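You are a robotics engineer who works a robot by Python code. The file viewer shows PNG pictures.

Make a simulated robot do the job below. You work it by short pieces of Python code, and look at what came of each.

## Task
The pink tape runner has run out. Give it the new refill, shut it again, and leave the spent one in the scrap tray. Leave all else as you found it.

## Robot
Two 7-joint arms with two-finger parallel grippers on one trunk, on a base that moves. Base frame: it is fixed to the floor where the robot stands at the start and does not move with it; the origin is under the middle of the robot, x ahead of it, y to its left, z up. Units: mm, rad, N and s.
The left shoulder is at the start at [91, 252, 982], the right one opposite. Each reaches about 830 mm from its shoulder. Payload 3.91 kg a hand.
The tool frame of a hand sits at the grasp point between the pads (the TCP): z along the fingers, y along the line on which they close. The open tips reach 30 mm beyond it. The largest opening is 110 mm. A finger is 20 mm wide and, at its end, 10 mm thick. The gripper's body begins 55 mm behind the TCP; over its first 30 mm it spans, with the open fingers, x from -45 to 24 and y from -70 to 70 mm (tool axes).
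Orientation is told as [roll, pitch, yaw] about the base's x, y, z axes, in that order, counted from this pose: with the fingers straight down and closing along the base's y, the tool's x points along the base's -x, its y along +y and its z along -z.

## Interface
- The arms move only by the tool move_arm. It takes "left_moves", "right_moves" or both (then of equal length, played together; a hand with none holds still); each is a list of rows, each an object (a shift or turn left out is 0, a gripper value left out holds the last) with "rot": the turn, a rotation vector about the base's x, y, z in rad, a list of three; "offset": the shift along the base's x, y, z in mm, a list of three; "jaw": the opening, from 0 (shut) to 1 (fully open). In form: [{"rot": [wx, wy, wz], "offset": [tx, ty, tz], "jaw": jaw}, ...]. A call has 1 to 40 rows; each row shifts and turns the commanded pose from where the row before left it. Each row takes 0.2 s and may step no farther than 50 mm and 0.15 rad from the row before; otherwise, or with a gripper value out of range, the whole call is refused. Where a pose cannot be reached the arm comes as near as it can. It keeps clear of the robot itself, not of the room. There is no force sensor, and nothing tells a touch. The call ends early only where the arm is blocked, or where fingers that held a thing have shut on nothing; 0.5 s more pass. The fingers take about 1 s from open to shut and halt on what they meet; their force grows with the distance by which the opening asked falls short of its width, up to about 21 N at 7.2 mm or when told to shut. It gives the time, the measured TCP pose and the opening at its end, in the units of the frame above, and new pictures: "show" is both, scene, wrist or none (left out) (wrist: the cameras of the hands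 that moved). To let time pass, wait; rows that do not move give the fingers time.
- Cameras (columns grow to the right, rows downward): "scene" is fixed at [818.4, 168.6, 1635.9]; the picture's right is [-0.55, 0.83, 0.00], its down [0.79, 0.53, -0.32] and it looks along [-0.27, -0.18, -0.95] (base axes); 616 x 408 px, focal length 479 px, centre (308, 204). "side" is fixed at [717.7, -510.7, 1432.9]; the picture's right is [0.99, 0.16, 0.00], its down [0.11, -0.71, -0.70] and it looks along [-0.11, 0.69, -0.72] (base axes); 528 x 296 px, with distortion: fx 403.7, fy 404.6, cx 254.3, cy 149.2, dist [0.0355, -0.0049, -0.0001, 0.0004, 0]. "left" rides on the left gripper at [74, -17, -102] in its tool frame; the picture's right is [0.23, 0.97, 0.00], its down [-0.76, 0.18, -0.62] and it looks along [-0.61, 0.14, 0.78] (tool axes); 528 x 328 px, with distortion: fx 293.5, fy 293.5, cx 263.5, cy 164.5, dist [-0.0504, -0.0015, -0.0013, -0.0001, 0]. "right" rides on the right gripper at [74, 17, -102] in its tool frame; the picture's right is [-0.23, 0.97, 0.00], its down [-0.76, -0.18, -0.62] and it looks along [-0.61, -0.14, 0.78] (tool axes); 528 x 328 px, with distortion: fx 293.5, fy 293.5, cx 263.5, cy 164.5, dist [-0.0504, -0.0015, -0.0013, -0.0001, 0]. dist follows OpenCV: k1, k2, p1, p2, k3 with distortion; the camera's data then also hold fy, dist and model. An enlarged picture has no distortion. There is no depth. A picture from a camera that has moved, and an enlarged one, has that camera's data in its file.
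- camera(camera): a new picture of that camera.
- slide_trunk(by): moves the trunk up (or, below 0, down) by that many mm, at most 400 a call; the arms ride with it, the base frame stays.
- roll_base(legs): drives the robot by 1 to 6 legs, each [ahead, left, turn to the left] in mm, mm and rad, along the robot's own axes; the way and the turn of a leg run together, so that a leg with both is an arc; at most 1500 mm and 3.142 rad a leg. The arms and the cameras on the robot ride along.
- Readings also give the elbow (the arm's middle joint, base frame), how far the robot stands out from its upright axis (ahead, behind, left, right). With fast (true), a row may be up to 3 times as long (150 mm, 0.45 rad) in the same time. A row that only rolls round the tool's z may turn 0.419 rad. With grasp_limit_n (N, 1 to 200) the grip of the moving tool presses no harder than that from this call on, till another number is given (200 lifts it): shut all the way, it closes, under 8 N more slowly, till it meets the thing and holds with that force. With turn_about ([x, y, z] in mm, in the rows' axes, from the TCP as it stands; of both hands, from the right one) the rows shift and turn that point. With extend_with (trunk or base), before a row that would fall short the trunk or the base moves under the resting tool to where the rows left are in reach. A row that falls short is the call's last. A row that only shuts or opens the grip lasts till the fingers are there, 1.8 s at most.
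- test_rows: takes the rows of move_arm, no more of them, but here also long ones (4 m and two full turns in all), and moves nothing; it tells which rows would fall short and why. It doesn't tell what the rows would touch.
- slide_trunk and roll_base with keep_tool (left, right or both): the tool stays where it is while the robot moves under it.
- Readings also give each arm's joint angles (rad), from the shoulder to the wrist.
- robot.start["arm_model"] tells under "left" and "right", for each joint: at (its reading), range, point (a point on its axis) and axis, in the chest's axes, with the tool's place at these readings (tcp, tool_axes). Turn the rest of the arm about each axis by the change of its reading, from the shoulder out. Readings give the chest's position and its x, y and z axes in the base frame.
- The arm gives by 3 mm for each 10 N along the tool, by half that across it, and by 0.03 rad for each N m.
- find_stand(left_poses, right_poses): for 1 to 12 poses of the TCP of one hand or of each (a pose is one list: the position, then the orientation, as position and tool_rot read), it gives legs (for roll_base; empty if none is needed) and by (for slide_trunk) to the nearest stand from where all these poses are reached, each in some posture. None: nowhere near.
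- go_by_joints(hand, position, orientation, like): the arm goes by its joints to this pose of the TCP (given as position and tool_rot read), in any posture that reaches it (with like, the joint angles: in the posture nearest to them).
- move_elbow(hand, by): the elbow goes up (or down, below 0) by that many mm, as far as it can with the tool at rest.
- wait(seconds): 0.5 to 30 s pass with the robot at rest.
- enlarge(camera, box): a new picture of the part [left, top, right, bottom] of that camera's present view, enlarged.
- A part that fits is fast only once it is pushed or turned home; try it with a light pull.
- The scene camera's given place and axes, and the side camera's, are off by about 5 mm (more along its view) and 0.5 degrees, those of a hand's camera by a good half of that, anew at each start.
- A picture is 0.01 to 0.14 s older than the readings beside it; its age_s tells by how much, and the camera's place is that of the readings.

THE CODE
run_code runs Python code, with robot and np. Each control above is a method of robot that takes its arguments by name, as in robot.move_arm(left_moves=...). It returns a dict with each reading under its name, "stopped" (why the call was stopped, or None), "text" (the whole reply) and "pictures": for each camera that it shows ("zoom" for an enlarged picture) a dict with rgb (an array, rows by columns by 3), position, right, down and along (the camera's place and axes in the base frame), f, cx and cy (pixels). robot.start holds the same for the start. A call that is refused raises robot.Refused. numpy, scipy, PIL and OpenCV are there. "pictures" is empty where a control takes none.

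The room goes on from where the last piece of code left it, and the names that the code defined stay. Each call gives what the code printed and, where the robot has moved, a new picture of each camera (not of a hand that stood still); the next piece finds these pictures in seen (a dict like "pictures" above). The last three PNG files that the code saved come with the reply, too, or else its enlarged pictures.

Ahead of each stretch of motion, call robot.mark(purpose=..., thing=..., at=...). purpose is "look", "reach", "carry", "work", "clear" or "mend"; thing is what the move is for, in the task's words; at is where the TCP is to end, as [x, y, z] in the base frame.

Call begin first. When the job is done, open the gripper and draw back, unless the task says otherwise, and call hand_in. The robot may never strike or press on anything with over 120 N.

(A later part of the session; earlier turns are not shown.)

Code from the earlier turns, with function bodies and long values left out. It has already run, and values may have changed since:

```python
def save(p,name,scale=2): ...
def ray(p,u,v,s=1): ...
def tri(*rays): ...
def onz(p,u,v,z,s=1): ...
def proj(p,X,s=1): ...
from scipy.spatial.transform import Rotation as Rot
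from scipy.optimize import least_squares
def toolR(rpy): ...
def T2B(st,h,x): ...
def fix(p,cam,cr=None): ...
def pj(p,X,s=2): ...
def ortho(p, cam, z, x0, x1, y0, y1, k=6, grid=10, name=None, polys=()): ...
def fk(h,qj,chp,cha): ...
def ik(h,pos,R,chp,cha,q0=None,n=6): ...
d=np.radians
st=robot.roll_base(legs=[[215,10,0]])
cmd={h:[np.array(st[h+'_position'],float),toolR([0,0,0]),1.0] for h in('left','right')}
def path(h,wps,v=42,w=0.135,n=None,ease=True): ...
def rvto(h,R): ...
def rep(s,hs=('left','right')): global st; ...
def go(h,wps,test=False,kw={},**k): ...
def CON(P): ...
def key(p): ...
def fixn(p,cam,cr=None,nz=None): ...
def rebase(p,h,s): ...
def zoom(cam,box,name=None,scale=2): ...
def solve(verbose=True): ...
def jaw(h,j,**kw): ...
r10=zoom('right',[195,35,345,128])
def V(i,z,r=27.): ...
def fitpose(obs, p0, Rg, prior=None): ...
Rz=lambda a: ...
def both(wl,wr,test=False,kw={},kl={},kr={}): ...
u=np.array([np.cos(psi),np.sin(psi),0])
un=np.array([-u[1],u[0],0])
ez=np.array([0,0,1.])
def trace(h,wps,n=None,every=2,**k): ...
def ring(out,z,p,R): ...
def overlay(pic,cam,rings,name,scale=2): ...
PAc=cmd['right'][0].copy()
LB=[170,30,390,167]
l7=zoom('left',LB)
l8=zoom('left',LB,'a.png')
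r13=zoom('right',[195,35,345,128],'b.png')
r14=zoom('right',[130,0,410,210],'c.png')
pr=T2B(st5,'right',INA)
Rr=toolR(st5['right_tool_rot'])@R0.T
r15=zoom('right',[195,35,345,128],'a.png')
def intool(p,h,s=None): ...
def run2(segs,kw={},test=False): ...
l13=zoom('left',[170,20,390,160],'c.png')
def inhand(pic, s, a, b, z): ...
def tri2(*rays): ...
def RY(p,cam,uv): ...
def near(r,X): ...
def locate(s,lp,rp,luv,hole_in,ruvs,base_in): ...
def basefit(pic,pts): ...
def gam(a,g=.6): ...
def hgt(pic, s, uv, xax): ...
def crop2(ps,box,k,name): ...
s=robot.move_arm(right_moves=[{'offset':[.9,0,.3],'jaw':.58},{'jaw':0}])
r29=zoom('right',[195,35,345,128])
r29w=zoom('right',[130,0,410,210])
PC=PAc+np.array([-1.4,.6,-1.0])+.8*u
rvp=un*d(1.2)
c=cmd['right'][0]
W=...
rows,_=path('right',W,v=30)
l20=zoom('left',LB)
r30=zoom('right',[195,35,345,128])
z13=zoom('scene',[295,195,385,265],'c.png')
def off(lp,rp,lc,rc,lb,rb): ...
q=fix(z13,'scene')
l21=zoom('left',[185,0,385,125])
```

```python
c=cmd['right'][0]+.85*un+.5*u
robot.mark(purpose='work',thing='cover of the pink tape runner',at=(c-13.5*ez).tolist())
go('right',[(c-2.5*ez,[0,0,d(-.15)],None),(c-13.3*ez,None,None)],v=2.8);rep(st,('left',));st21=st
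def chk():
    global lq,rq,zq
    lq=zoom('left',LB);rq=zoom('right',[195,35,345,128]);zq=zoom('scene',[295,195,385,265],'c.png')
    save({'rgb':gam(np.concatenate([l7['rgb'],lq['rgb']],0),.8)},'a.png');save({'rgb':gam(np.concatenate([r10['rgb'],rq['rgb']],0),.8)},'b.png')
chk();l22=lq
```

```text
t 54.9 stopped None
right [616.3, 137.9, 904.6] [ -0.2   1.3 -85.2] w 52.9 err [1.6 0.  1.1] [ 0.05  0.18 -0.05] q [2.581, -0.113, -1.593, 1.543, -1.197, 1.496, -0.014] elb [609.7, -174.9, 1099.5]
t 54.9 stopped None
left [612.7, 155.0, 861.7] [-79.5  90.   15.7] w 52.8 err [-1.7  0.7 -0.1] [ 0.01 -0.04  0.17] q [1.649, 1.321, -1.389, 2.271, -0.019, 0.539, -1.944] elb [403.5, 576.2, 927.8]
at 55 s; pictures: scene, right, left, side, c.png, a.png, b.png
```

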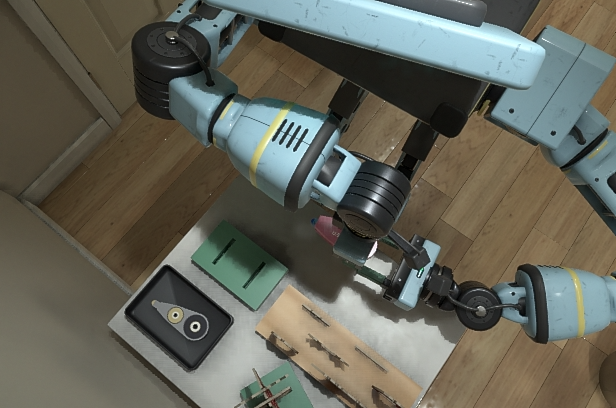

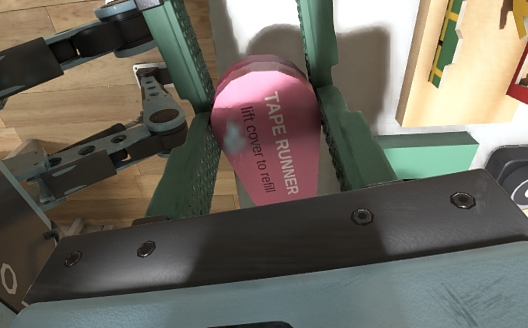

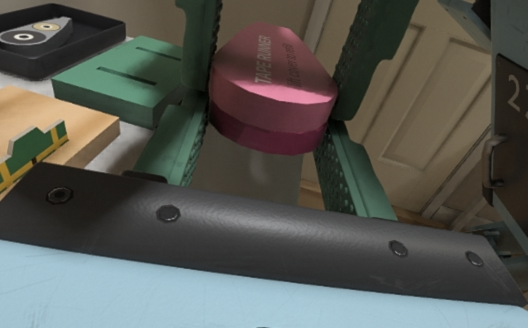

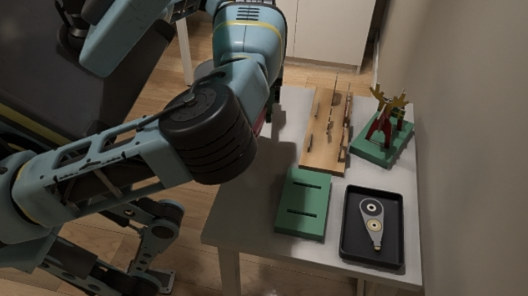

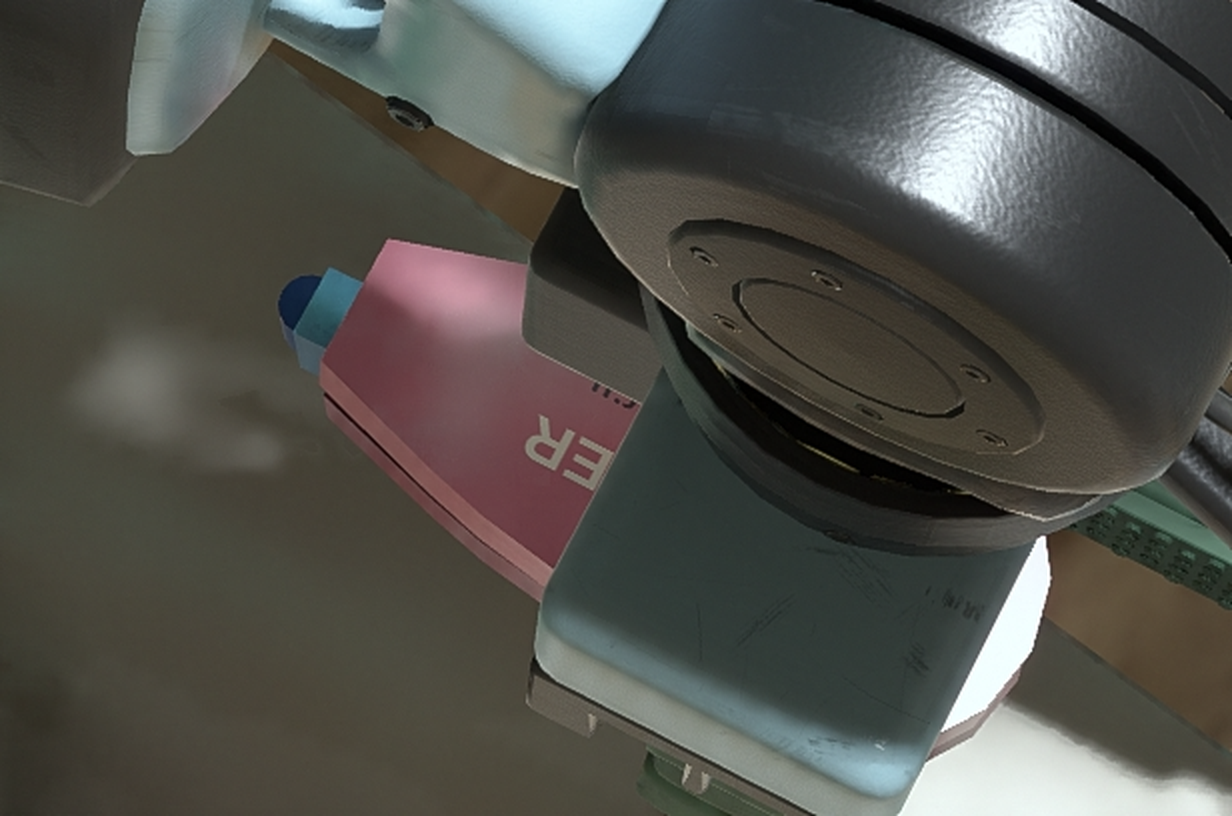

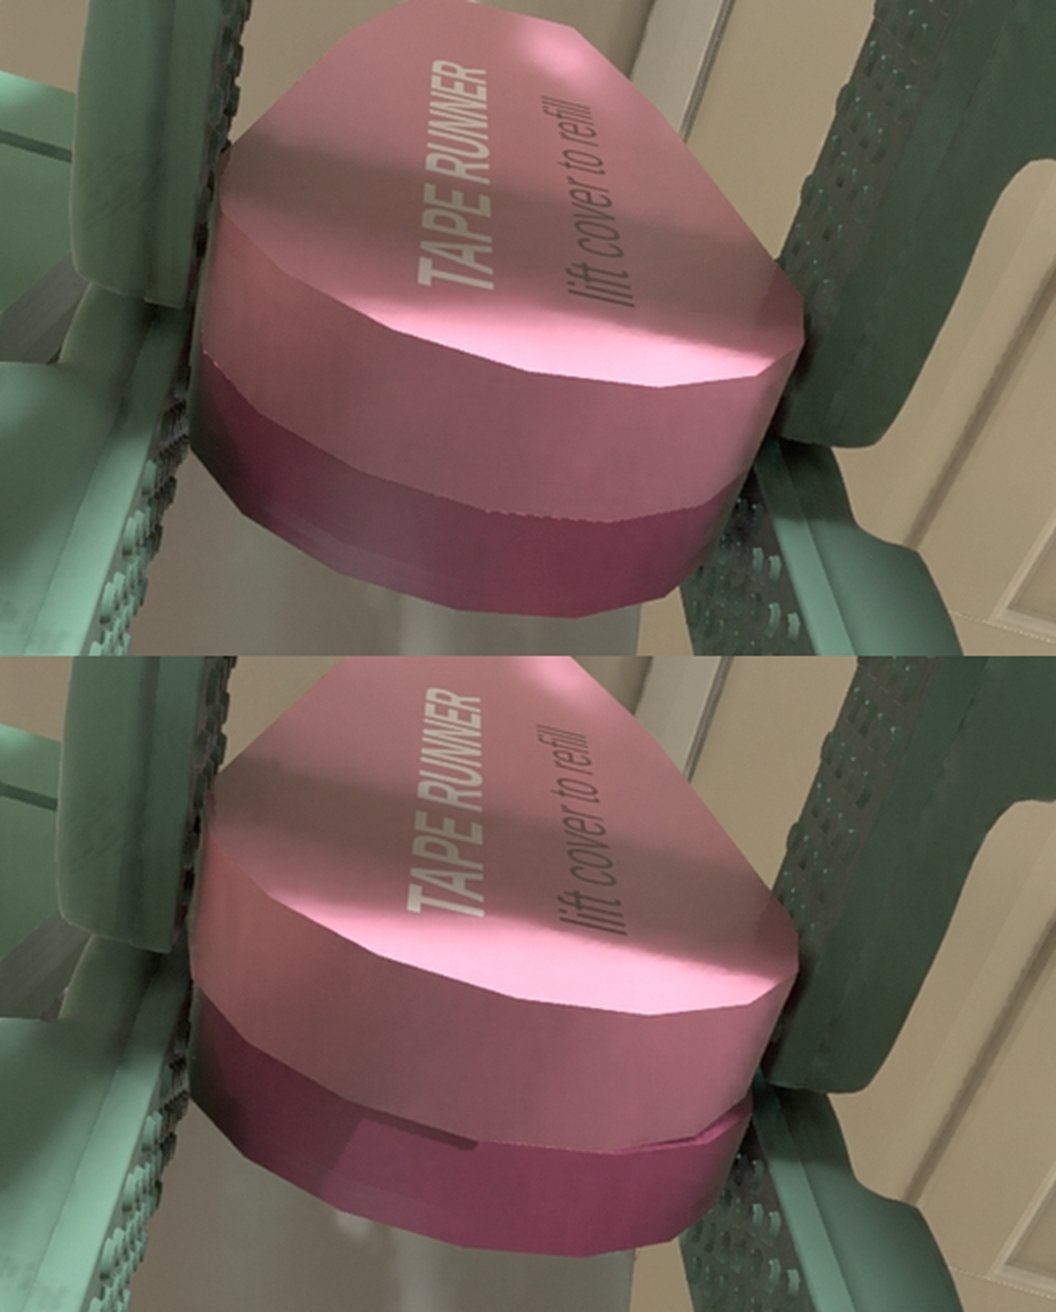

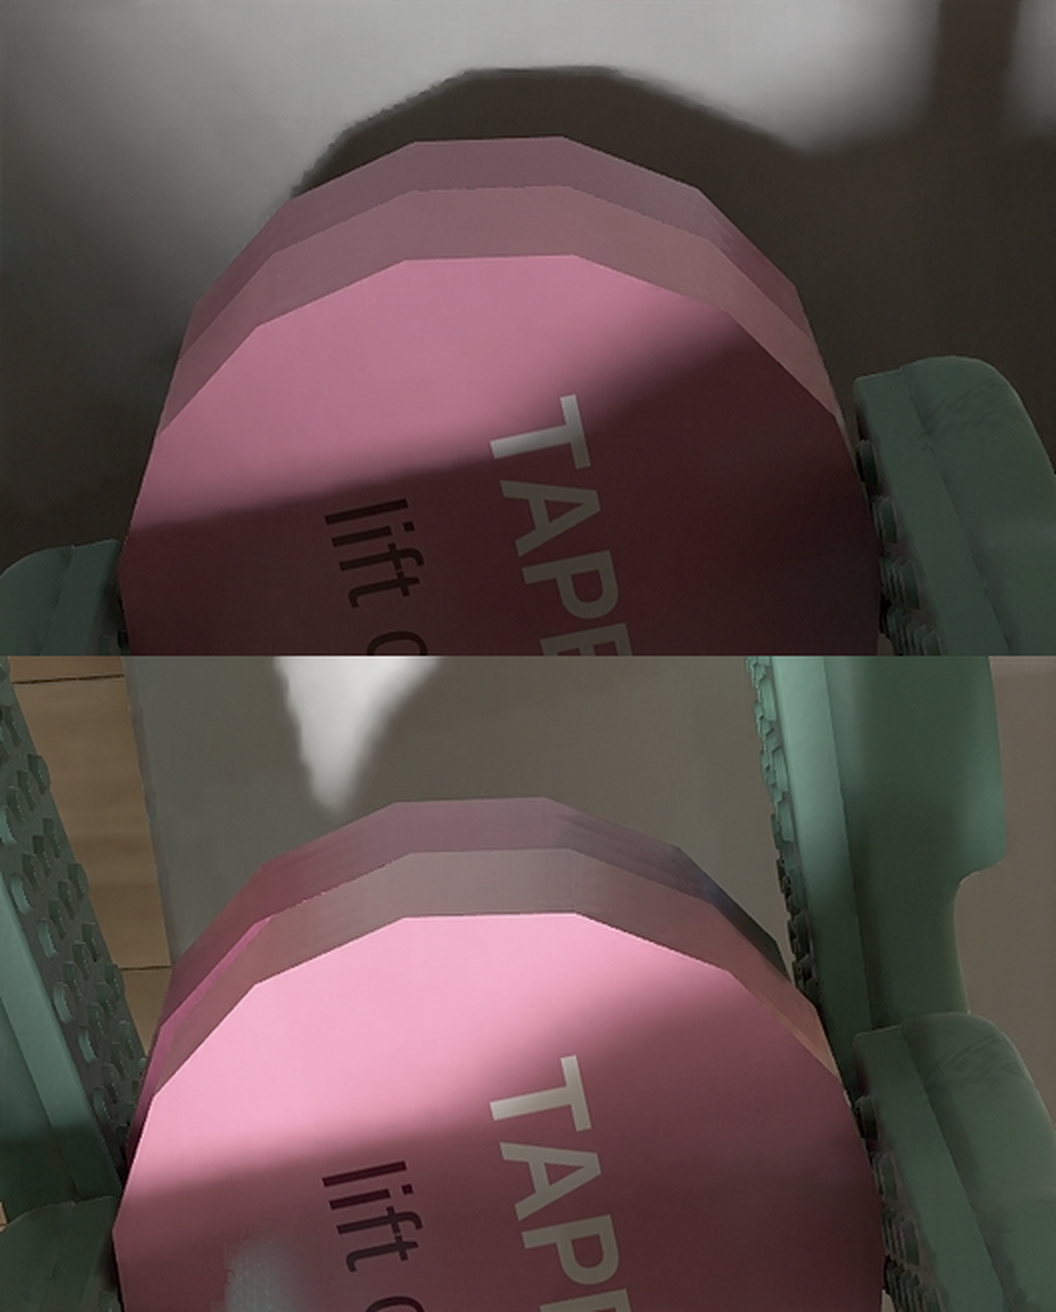

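```python
l23=zoom('left',[165,15,395,160]);save({'rgb':gam(l23['rgb'],.8)},'a.png')
z14=zoom('scene',[300,205,350,245]);save({'rgb':gam(z14['rgb'],.7)},'b.png')
z15=zoom('side',[225,95,305,150]);save({'rgb':gam(z15['rgb'],.6)},'c.png');r31=rq;z16=zq
```

```text
at 55 s; pictures: a.png, b.png, c.png
```

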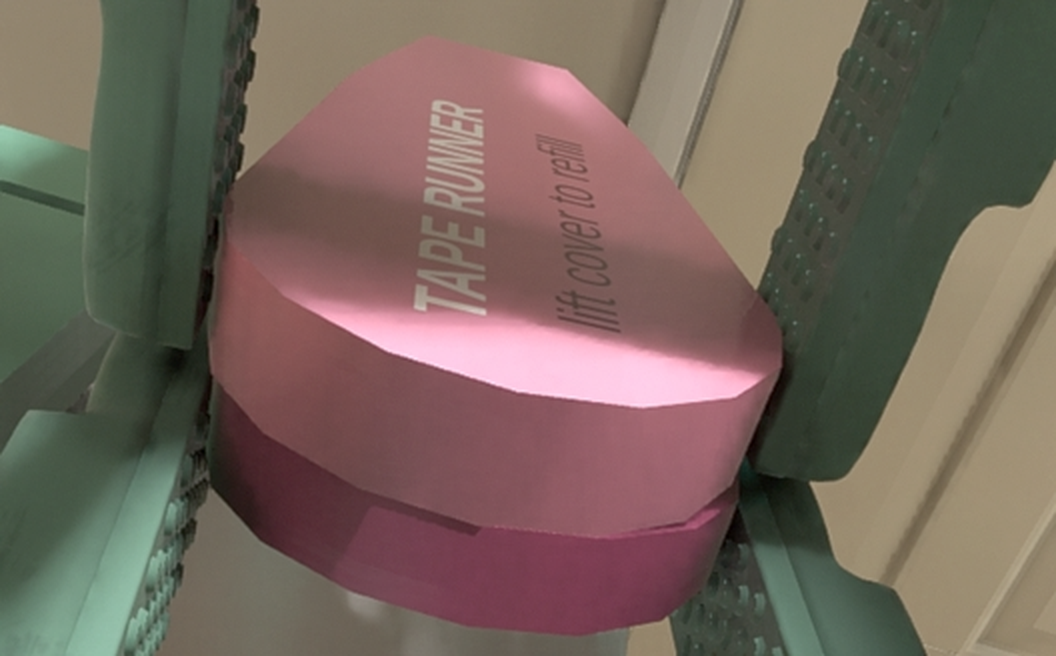

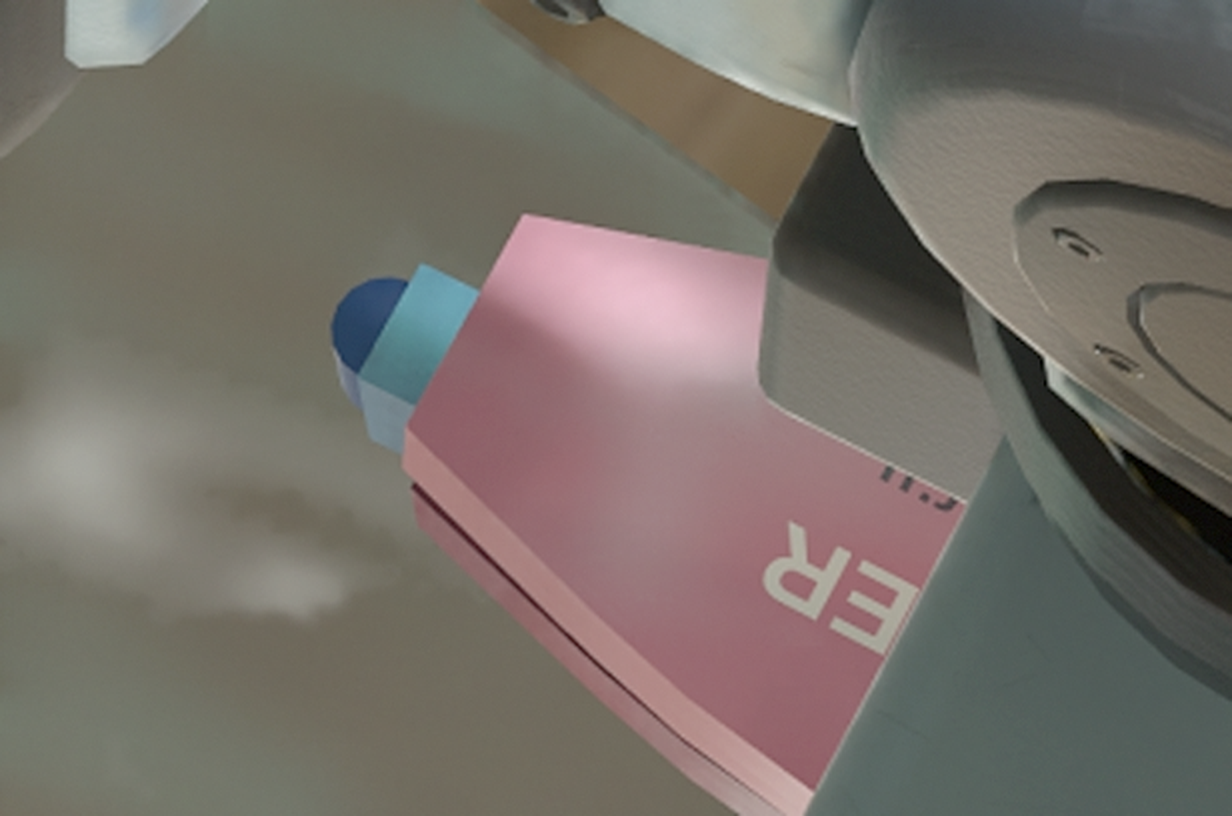

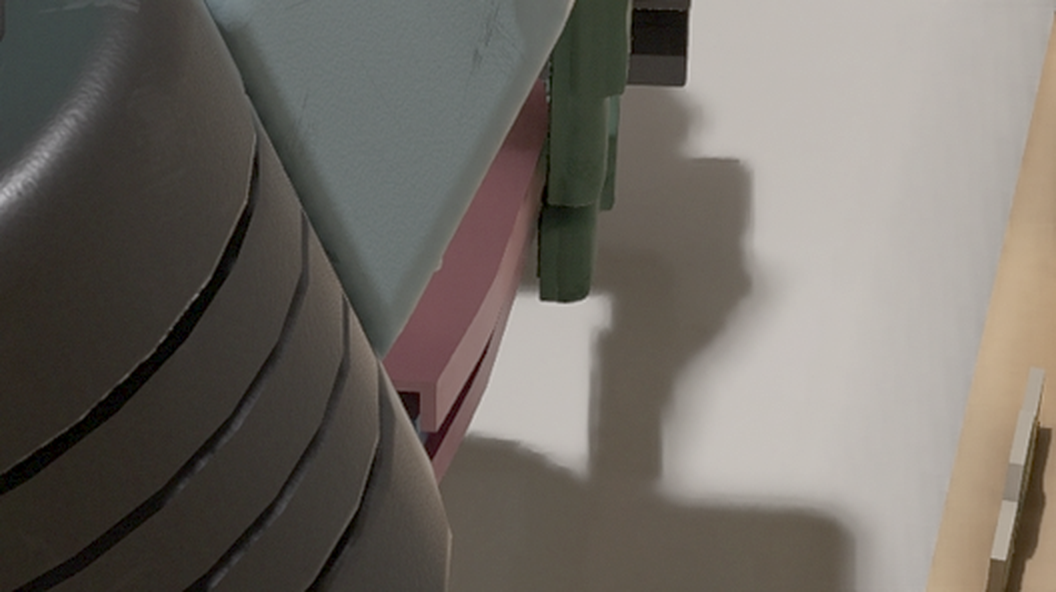

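```python
def fit2(obc,obb,p0,Rg):
    qs={id(o[1]):fix(o[1],o[0]) for o in obc+obb}
    def res(x):
        r=[];sh={'left':np.zeros(3),'right':x[12:15],'scene':x[15:18],'side':x[18:21]}
        for k,obs in enumerate((obc,obb)):
            R=Rot.from_rotvec(x[6*k+3:6*k+6]).as_matrix()@Rg
            for cam,p,uu,v,m in obs:
                q=qs[id(p)];X=x[6*k:6*k+3]+R@np.array(m,float)+sh[cam];r+=list((pj(q,X)-[uu,v])/2/q['f']*((X-q['position'])@q['along']))
        return np.r_[r,x[12:]*.1]
    s=least_squares(res,np.r_[p0,0,0,0,p0,0,0,0,np.zeros(9)]);x=s.x
    Rc=Rot.from_rotvec(x[3:6]).as_matrix()@Rg;Rb=Rot.from_rotvec(x[9:12]).as_matrix()@Rg
    print('cover',x[:3].round(2),Rot.from_matrix(Rc).as_euler('xyz',degrees=True).round(2));print('base',x[6:9].round(2),Rot.from_matrix(Rb).as_euler('xyz',degrees=True).round(2),'rms',np.sqrt(np.mean(s.fun**2)).round(2),x[12:].round(1))
    for a in(-27,0,40,78): print('cover rim rel. base at',a,(Rb.T@(x[:3]+Rc@[a,0,10]-x[6:9])-[a,0,10]).round(2))
    return x[:3],Rc,x[6:9],Rb,x[12:]
T=22.4
obc=[('left',l23,429,36,[77.9,10.05,T]),('left',l23,568,70,[77.9,-10.05,T]),('left',l23,644,408,V(3,T)),('left',l23,519,392,V(4,T)),('left',l23,388,352,V(5,T)),('left',l23,738,397,V(2,T)),('left',l23,782,366,V(1,T)),('left',l23,474,524,V(4,10)),('left',l23,688,520,V(2,10)),
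('right',r31,404,262,V(4,T)),('right',r31,577,257,V(5,T)),('right',r31,730,314,V(6,T)),('right',r31,255,329,V(3,T)),('right',r31,410,197,V(4,10)),('right',r31,571,192,V(5,10)),('right',r31,113,577,V(1,T)),('right',r31,153,442,V(2,T)),
('scene',z14,524,213,[77.9,-10.05,T]),('scene',z14,406,428,[77.9,10.05,T]),('scene',z14,403,465,[77.9,10.05,10]),('side',z15,436,381,[77.9,10.05,T]),('side',z15,437,432,[77.9,10.05,10])]
obb=[('left',l23,578,635,V(3,0)),('left',l23,467,627,V(4,0)),('left',l23,664,620,V(2,0)),('left',l23,259,539,V(6,0)),('left',l23,609,538,V(3,10)),('left',l23,700,527,V(2,10)),
('right',r31,396,147,V(4,0)),('right',r31,547,141,V(5,0)),('right',r31,683,192,V(6,0)),('right',r31,264,208,V(3,0)),('right',r31,778,290,V(7,0)),('right',r31,252,263,V(3,10)),('right',r31,161,369,V(2,10)),
('scene',z14,412,488,[77.9,10.05,10]),('scene',z14,416,521,[77.9,10.05,0])]
pc,Rc,pb,Rb,sh=fit2(obc,obb,pr,Rr)
q=fix(z14,'scene')
for uv in((421,263),(360,372)):
    o,dd=ray(q,*uv,2);o=Rb.T@(o-sh[3:6]-pb);dd=Rb.T@dd;print('refill nose corner in base',(o+dd*(18.8-o[2])/dd[2]).round(2))
# inner outline of the lower half
pb0,Rb0=fitpose([('left',l13,*uv,m) for uv,m in(((611,558),V(3,10)),((493,549),V(4,10)),((370,512),V(5,10)),((267,456),V(6,10)),((211,389),V(7,10)),((703,541),V(2,10)),((747,502),V(1,10)),((573,651),V(3,0)),((413,134),[77.9,10.05,10]),((547,166),[77.9,-10.05,10]))],pr-145*u,Rr)
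q=fix(l13,'left')
for uv in((431,139),(528,163),(238,343),(245,388),(497,527),(718,445),(345,212),(588,232)):
    o,dd=ray(q,*uv,2);o=Rb0.T@(o-pb0);dd=Rb0.T@dd;print((o+dd*(10-o[2])/dd[2]).round(1))
```

```text
cover [615.37 138.13 865.77] [ -0.35  -0.27 -85.52]
base [614.18 138.89 864.08] [ -0.14   4.02 -85.33] rms 0.11 [ 0.6  1.7 -1.6 -0.4  1.8 -0.1 -0.4  0.5  0.9]
cover rim rel. base at -27 [ 0.06  1.26 -0.31]
cover rim rel. base at 0 [-0.02  1.16  1.71]
cover rim rel. base at 40 [-0.13  1.02  4.71]
cover rim rel. base at 78 [-0.24  0.89  7.55]
refill nose corner in base [84.34 -4.73 18.8 ]
refill nose corner in base [84.37  5.72 18.8 ]
pose [601.29 282.35 862.95] [ -0.43   0.31 -85.27] rms 0.18
[77.6  7.2 10. ]
[77.1 -7.  10. ]
[ 0.3 24.2 10. ]
[-8.4 22.4 10. ]
[-23.5  -0.6  10. ]
[  0.4 -23.7  10. ]
[41.2 16.9 10. ]
[ 54.  -14.2  10. ]
at 55 s; pictures: none, as the robot has not moved
```

```python
c=cmd['right'][0]-1.1*un+2.0*ez
robot.mark(purpose='mend',thing='cover of the pink tape runner',at=c.tolist())
go('right',[(c,[0,0,d(.15)],None)],n=2);rep(st,('left',));st22=st
def chk2():
    global lq,rq,zq,sq
    lq=zoom('left',[165,15,395,160]);rq=zoom('right',[195,35,345,128]);zq=zoom('scene',[300,205,350,245]);sq=zoom('side',[225,95,305,150])
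    save({'rgb':gam(lq['rgb'],.8)},'a.png');save({'rgb':gam(np.concatenate([rq['rgb'],sq['rgb']],0),.7)},'b.png');save({'rgb':gam(zq['rgb'],.7)},'c.png')
chk2()
```

```text
t 55.5 stopped None
right [613.6, 137.6, 906.6] [ -0.2   1.3 -85.1] w 52.9 err [ 0.  -0.2  1.1] [ 0.04  0.23 -0.14] q [2.583, -0.115, -1.593, 1.543, -1.196, 1.497, -0.01] elb [611.9, -176.8, 1100.8]
t 55.5 stopped None
left [612.5, 154.9, 862.1] [-89.6  89.9   5.5] w 52.8 err [-1.9  0.6  0.3] [ 0.01 -0.1   0.05] q [1.649, 1.321, -1.388, 2.272, -0.019, 0.539, -1.944] elb [403.5, 576.2, 927.8]
at 56 s; pictures: scene, left, side, a.png, b.png, c.png
```

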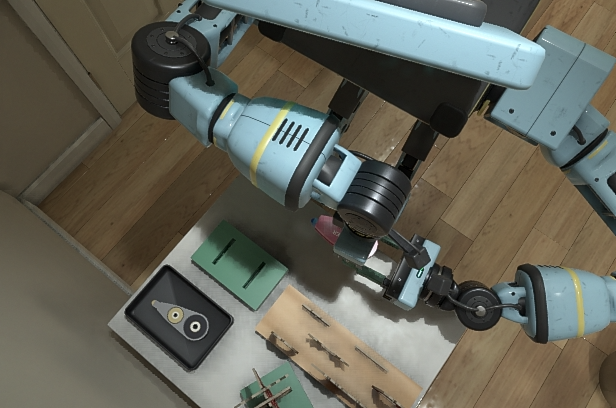

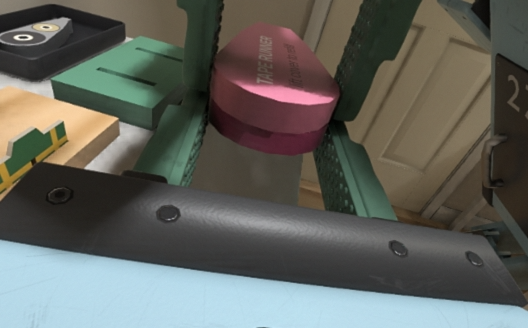

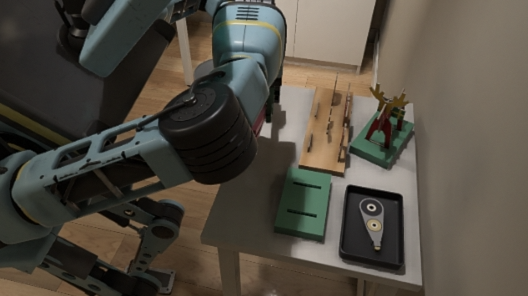

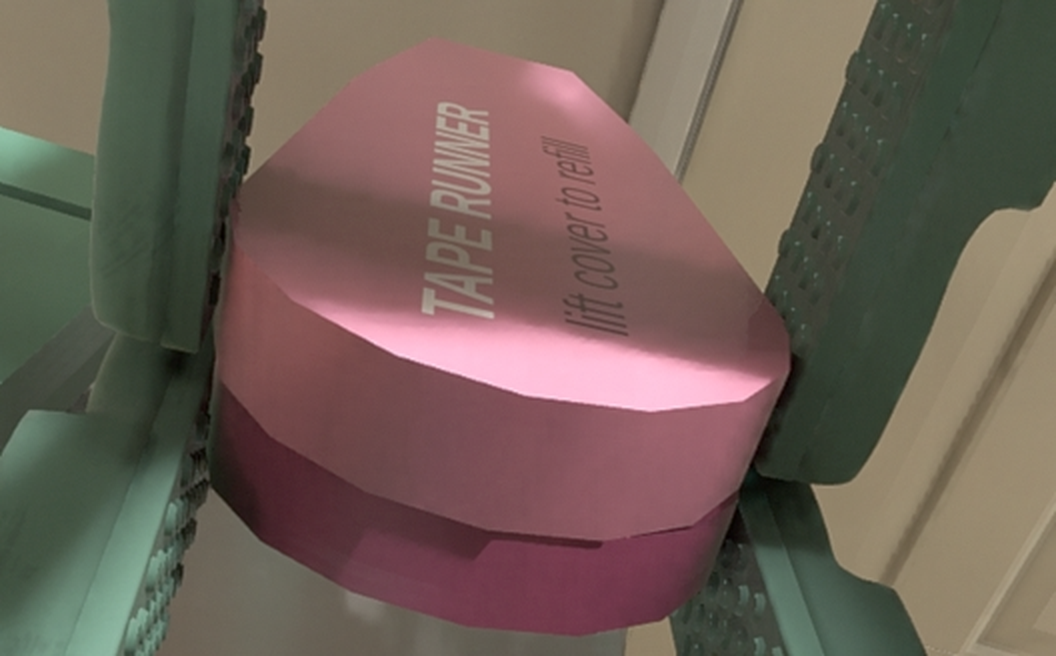

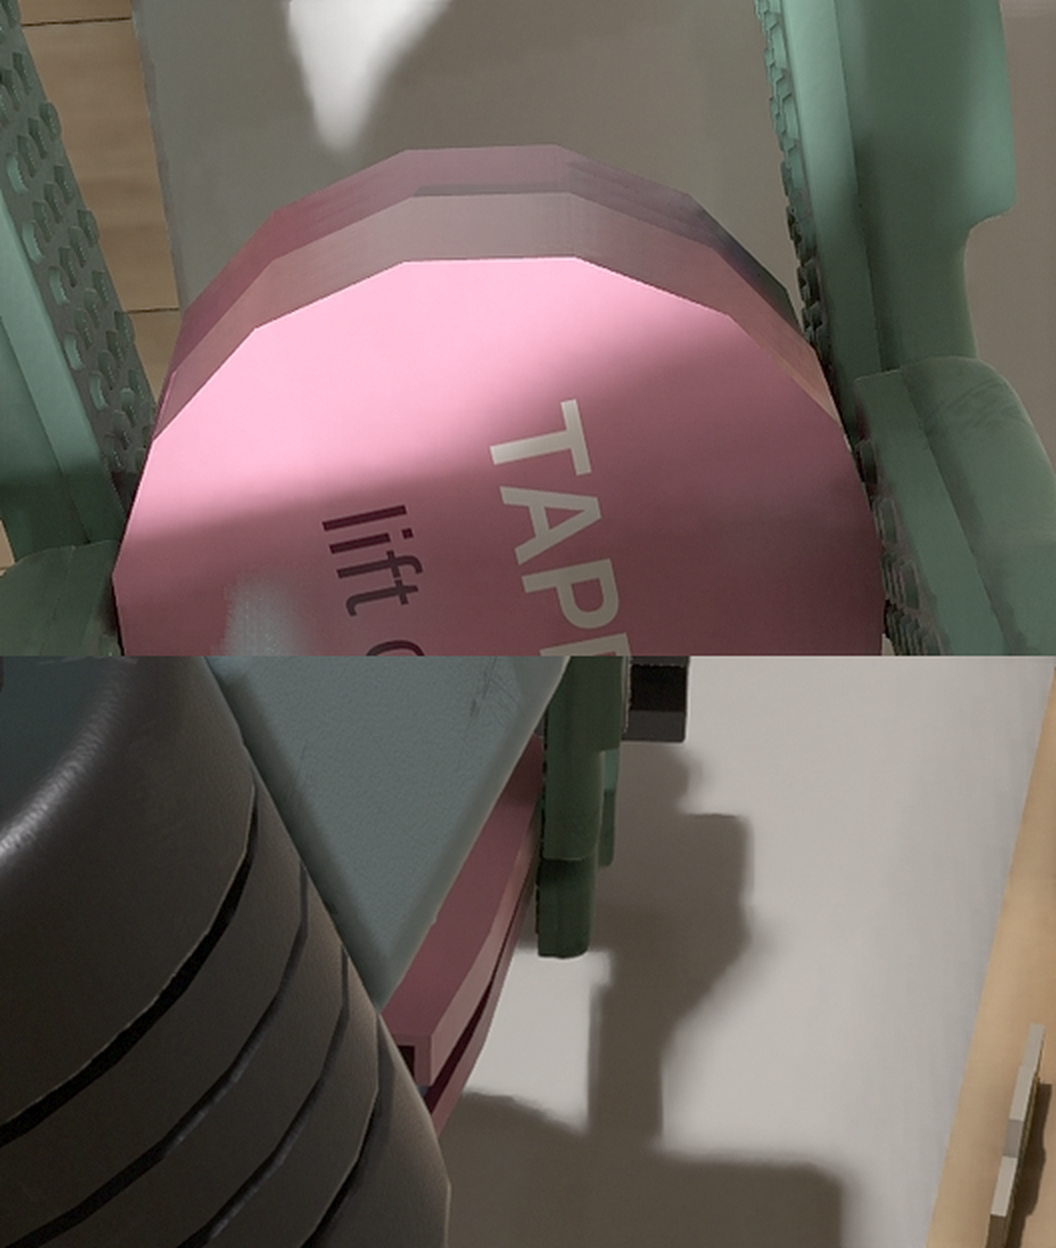

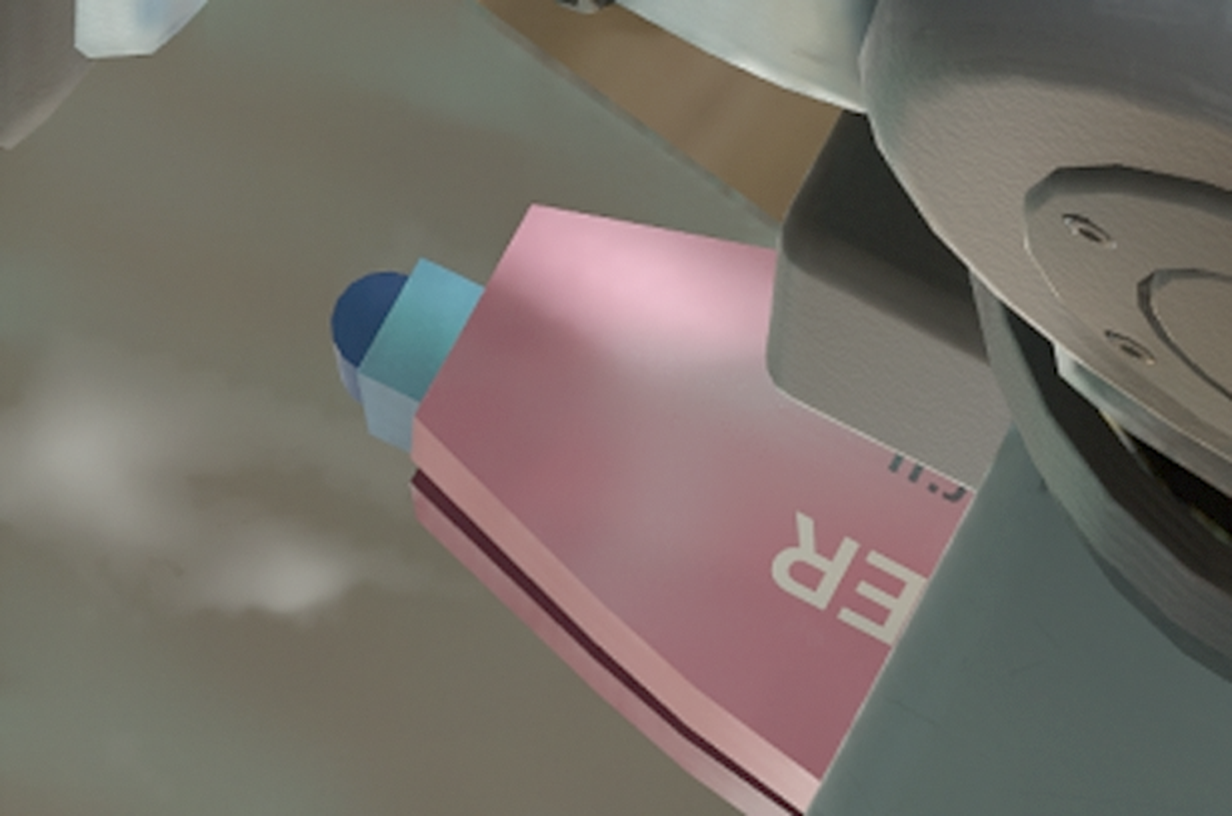

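```python
obc=[('left',lq,434,37,[77.9,10.05,T]),('left',lq,573,71,[77.9,-10.05,T]),('left',lq,654,412,V(3,T)),('left',lq,528,396,V(4,T)),('left',lq,397,356,V(5,T)),('left',lq,748,401,V(2,T)),('left',lq,791,369,V(1,T)),('left',lq,484,529,V(4,10)),('left',lq,697,524,V(2,10)),
('right',rq,404,262,V(4,T)),('right',rq,577,257,V(5,T)),('right',rq,730,314,V(6,T)),('right',rq,255,329,V(3,T)),('right',rq,410,197,V(4,10)),('right',rq,571,192,V(5,10)),('right',rq,113,577,V(1,T)),('right',rq,153,442,V(2,T)),
('scene',zq,532,204,[77.9,-10.05,T]),('scene',zq,414,418,[77.9,10.05,T]),('scene',zq,411,456,[77.9,10.05,10]),('side',sq,431,380,[77.9,10.05,T]),('side',sq,432,431,[77.9,10.05,10])]
obb=[('left',lq,578,635,V(3,0)),('left',lq,467,627,V(4,0)),('left',lq,664,620,V(2,0)),('left',lq,259,539,V(6,0)),('left',lq,700,527,V(2,10)),
('right',rq,407,150,V(4,0)),('right',rq,558,145,V(5,0)),('right',rq,694,196,V(6,0)),('right',rq,275,211,V(3,0)),('right',rq,789,294,V(7,0)),('right',rq,172,373,V(2,10)),
('scene',zq,411,482,[77.9,10.05,10]),('scene',zq,415,516,[77.9,10.05,0])]
pc,Rc,pb,Rb,sh=fit2(obc,obb,pr,Rr)
```

```text
cover [614.35 138.5  866.26] [ -0.38  -0.31 -85.57]
base [613.88 138.85 864.48] [-6.000e-02  4.150e+00 -8.543e+01] rms 0.09 [-1.2  1.1 -0.1 -0.2  1.5 -0.3 -0.2  0.1  0.5]
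cover rim rel. base at -27 [-0.43  0.55 -0.32]
cover rim rel. base at 0 [-0.52  0.49  1.78]
cover rim rel. base at 40 [-0.64  0.39  4.88]
cover rim rel. base at 78 [-0.75  0.3   7.84]
at 56 s; pictures: none, as the robot has not moved
```

```python
C0=cmd['right'][0].copy()
c=C0-.5*un+.3*u
robot.mark(purpose='work',thing='cover of the pink tape runner',at=(c-9*ez).tolist())
go('right',[(c-.5*ez,None,None),(c-9*ez,None,None)],v=1.6);rep(st,('left',));st23=st
chk2()
```

```text
t 57.1 stopped None
right [614.3, 137.1, 901.4] [ -0.1   1.3 -85.2] w 52.9 err [ 1.2 -0.3  4.9] [ 0.06  0.06 -0.2 ] q [2.576, -0.113, -1.597, 1.553, -1.204, 1.491, -0.005] elb [611.1, -177.0, 1098.5]
t 57.1 stopped None
left [612.3, 155.9, 860.5] [-44.3  89.8  50.8] w 52.8 err [-2.1  1.6 -1.3] [ 0.12 -0.1   0.11] q [1.648, 1.323, -1.391, 2.269, -0.024, 0.543, -1.944] elb [404.1, 579.3, 927.6]
at 57 s; pictures: scene, right, left, side, a.png, b.png, c.png
```

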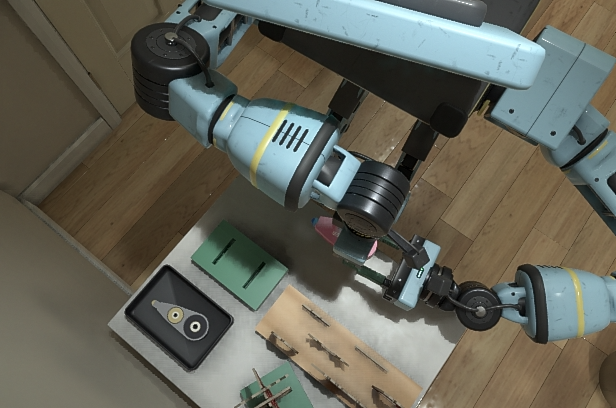

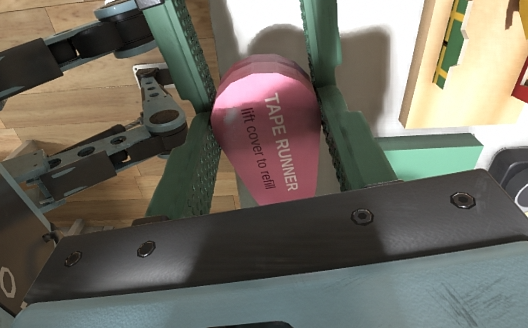

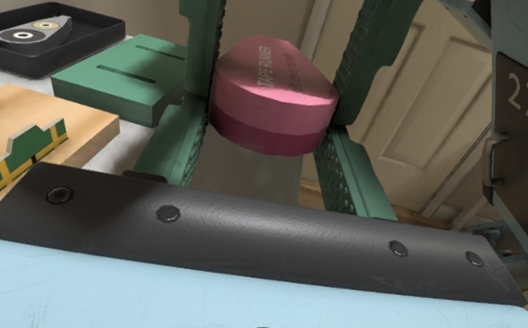

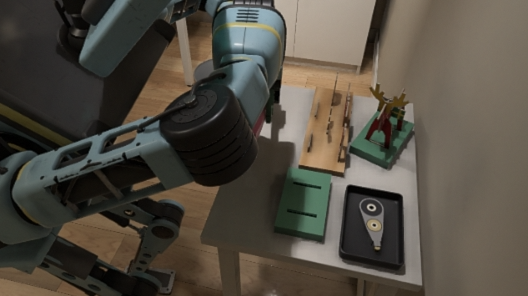

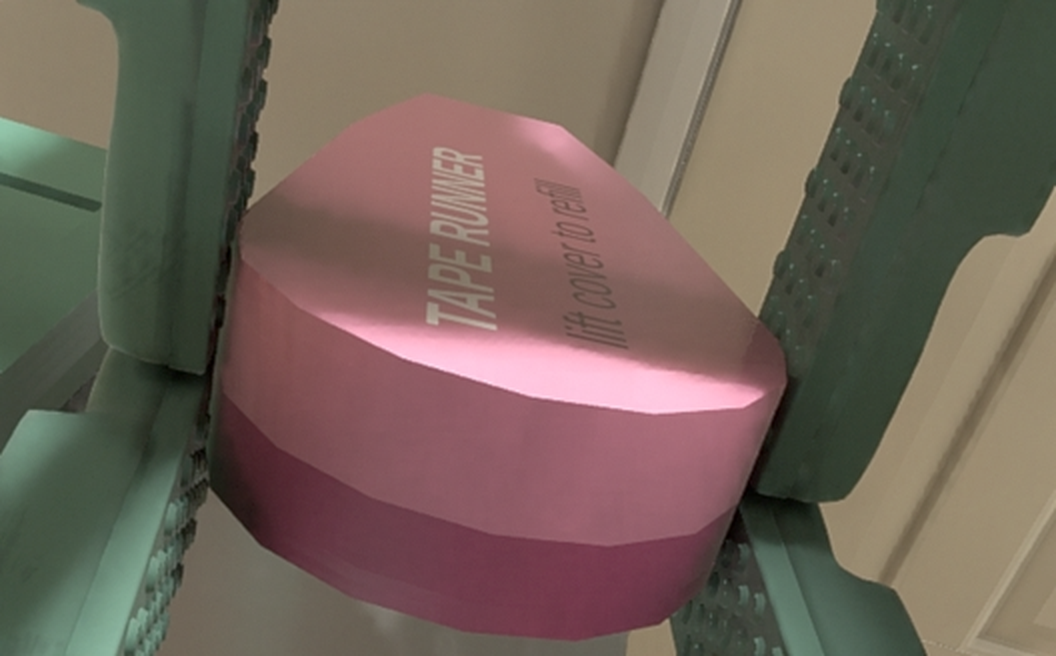

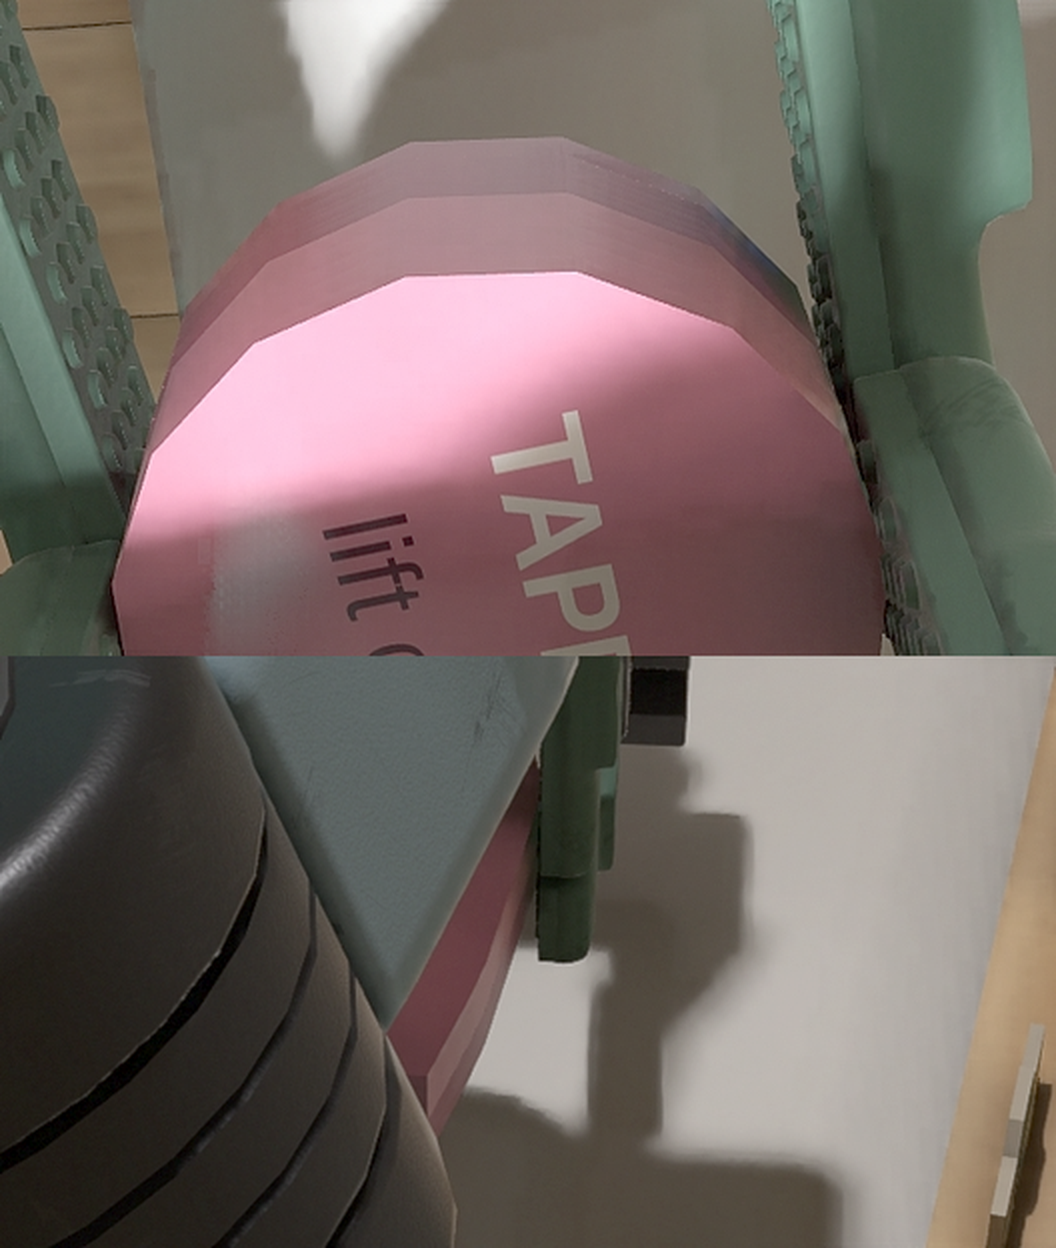

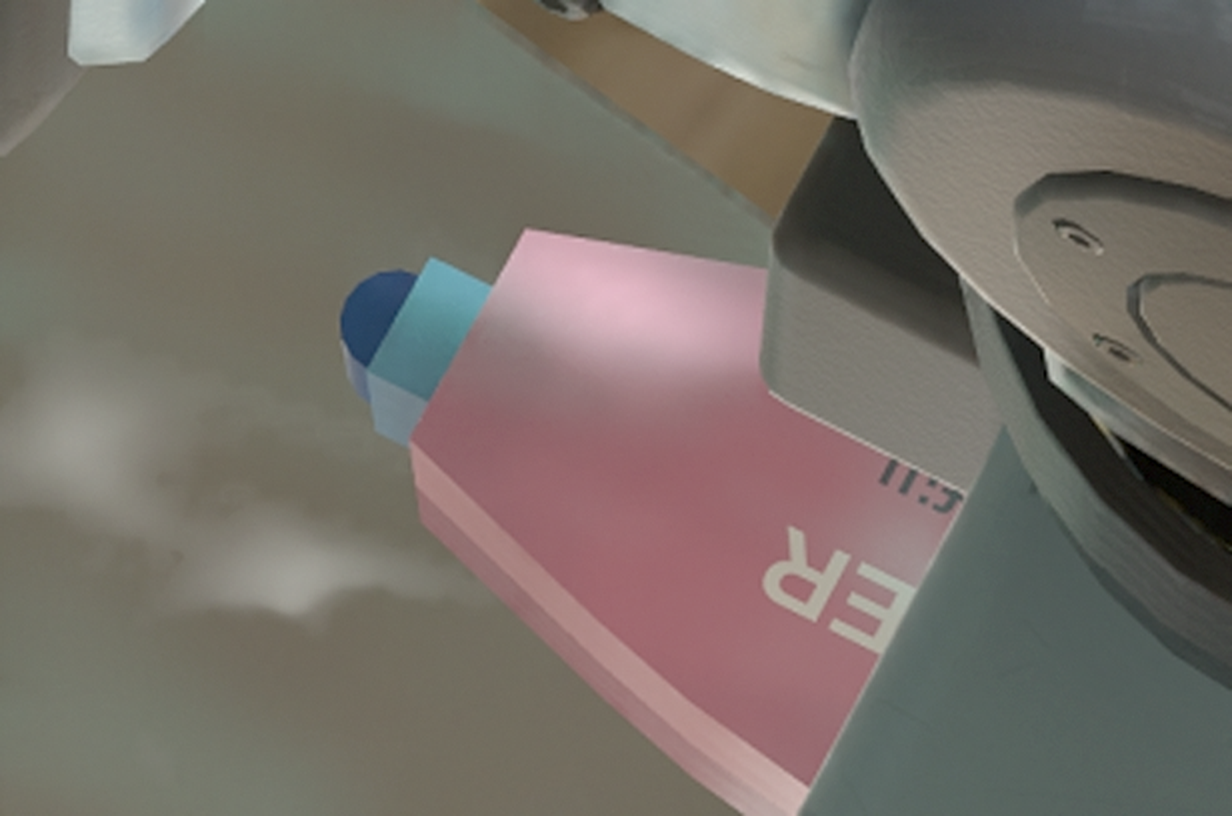

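```python
lsh=lq;c=cmd['right'][0]+8.7*ez
robot.mark(purpose='work',thing='cover of the pink tape runner',at=c.tolist())
go('right',[(c,None,None)],v=2.4);rep(st,('left',));st24=st
chk2()
```

```text
t 58.2 stopped None
right [613.8, 135.9, 903.5] [ -0.1   1.1 -85.1] w 52.9 err [ 0.7 -1.5 -1.7] [-0.06  0.11 -0.14] q [2.581, -0.113, -1.593, 1.55, -1.199, 1.497, -0.007] elb [611.2, -175.4, 1100.1]
t 58.2 stopped None
left [611.8, 155.7, 862.7] [-111.7   89.8  -16.7] w 52.8 err [-2.6  1.4  0.9] [-0.06 -0.21 -0.06] q [1.649, 1.323, -1.388, 2.272, -0.019, 0.541, -1.944] elb [404.1, 579.3, 927.6]
at 58 s; pictures: scene, left, side, a.png, b.png, c.png
```

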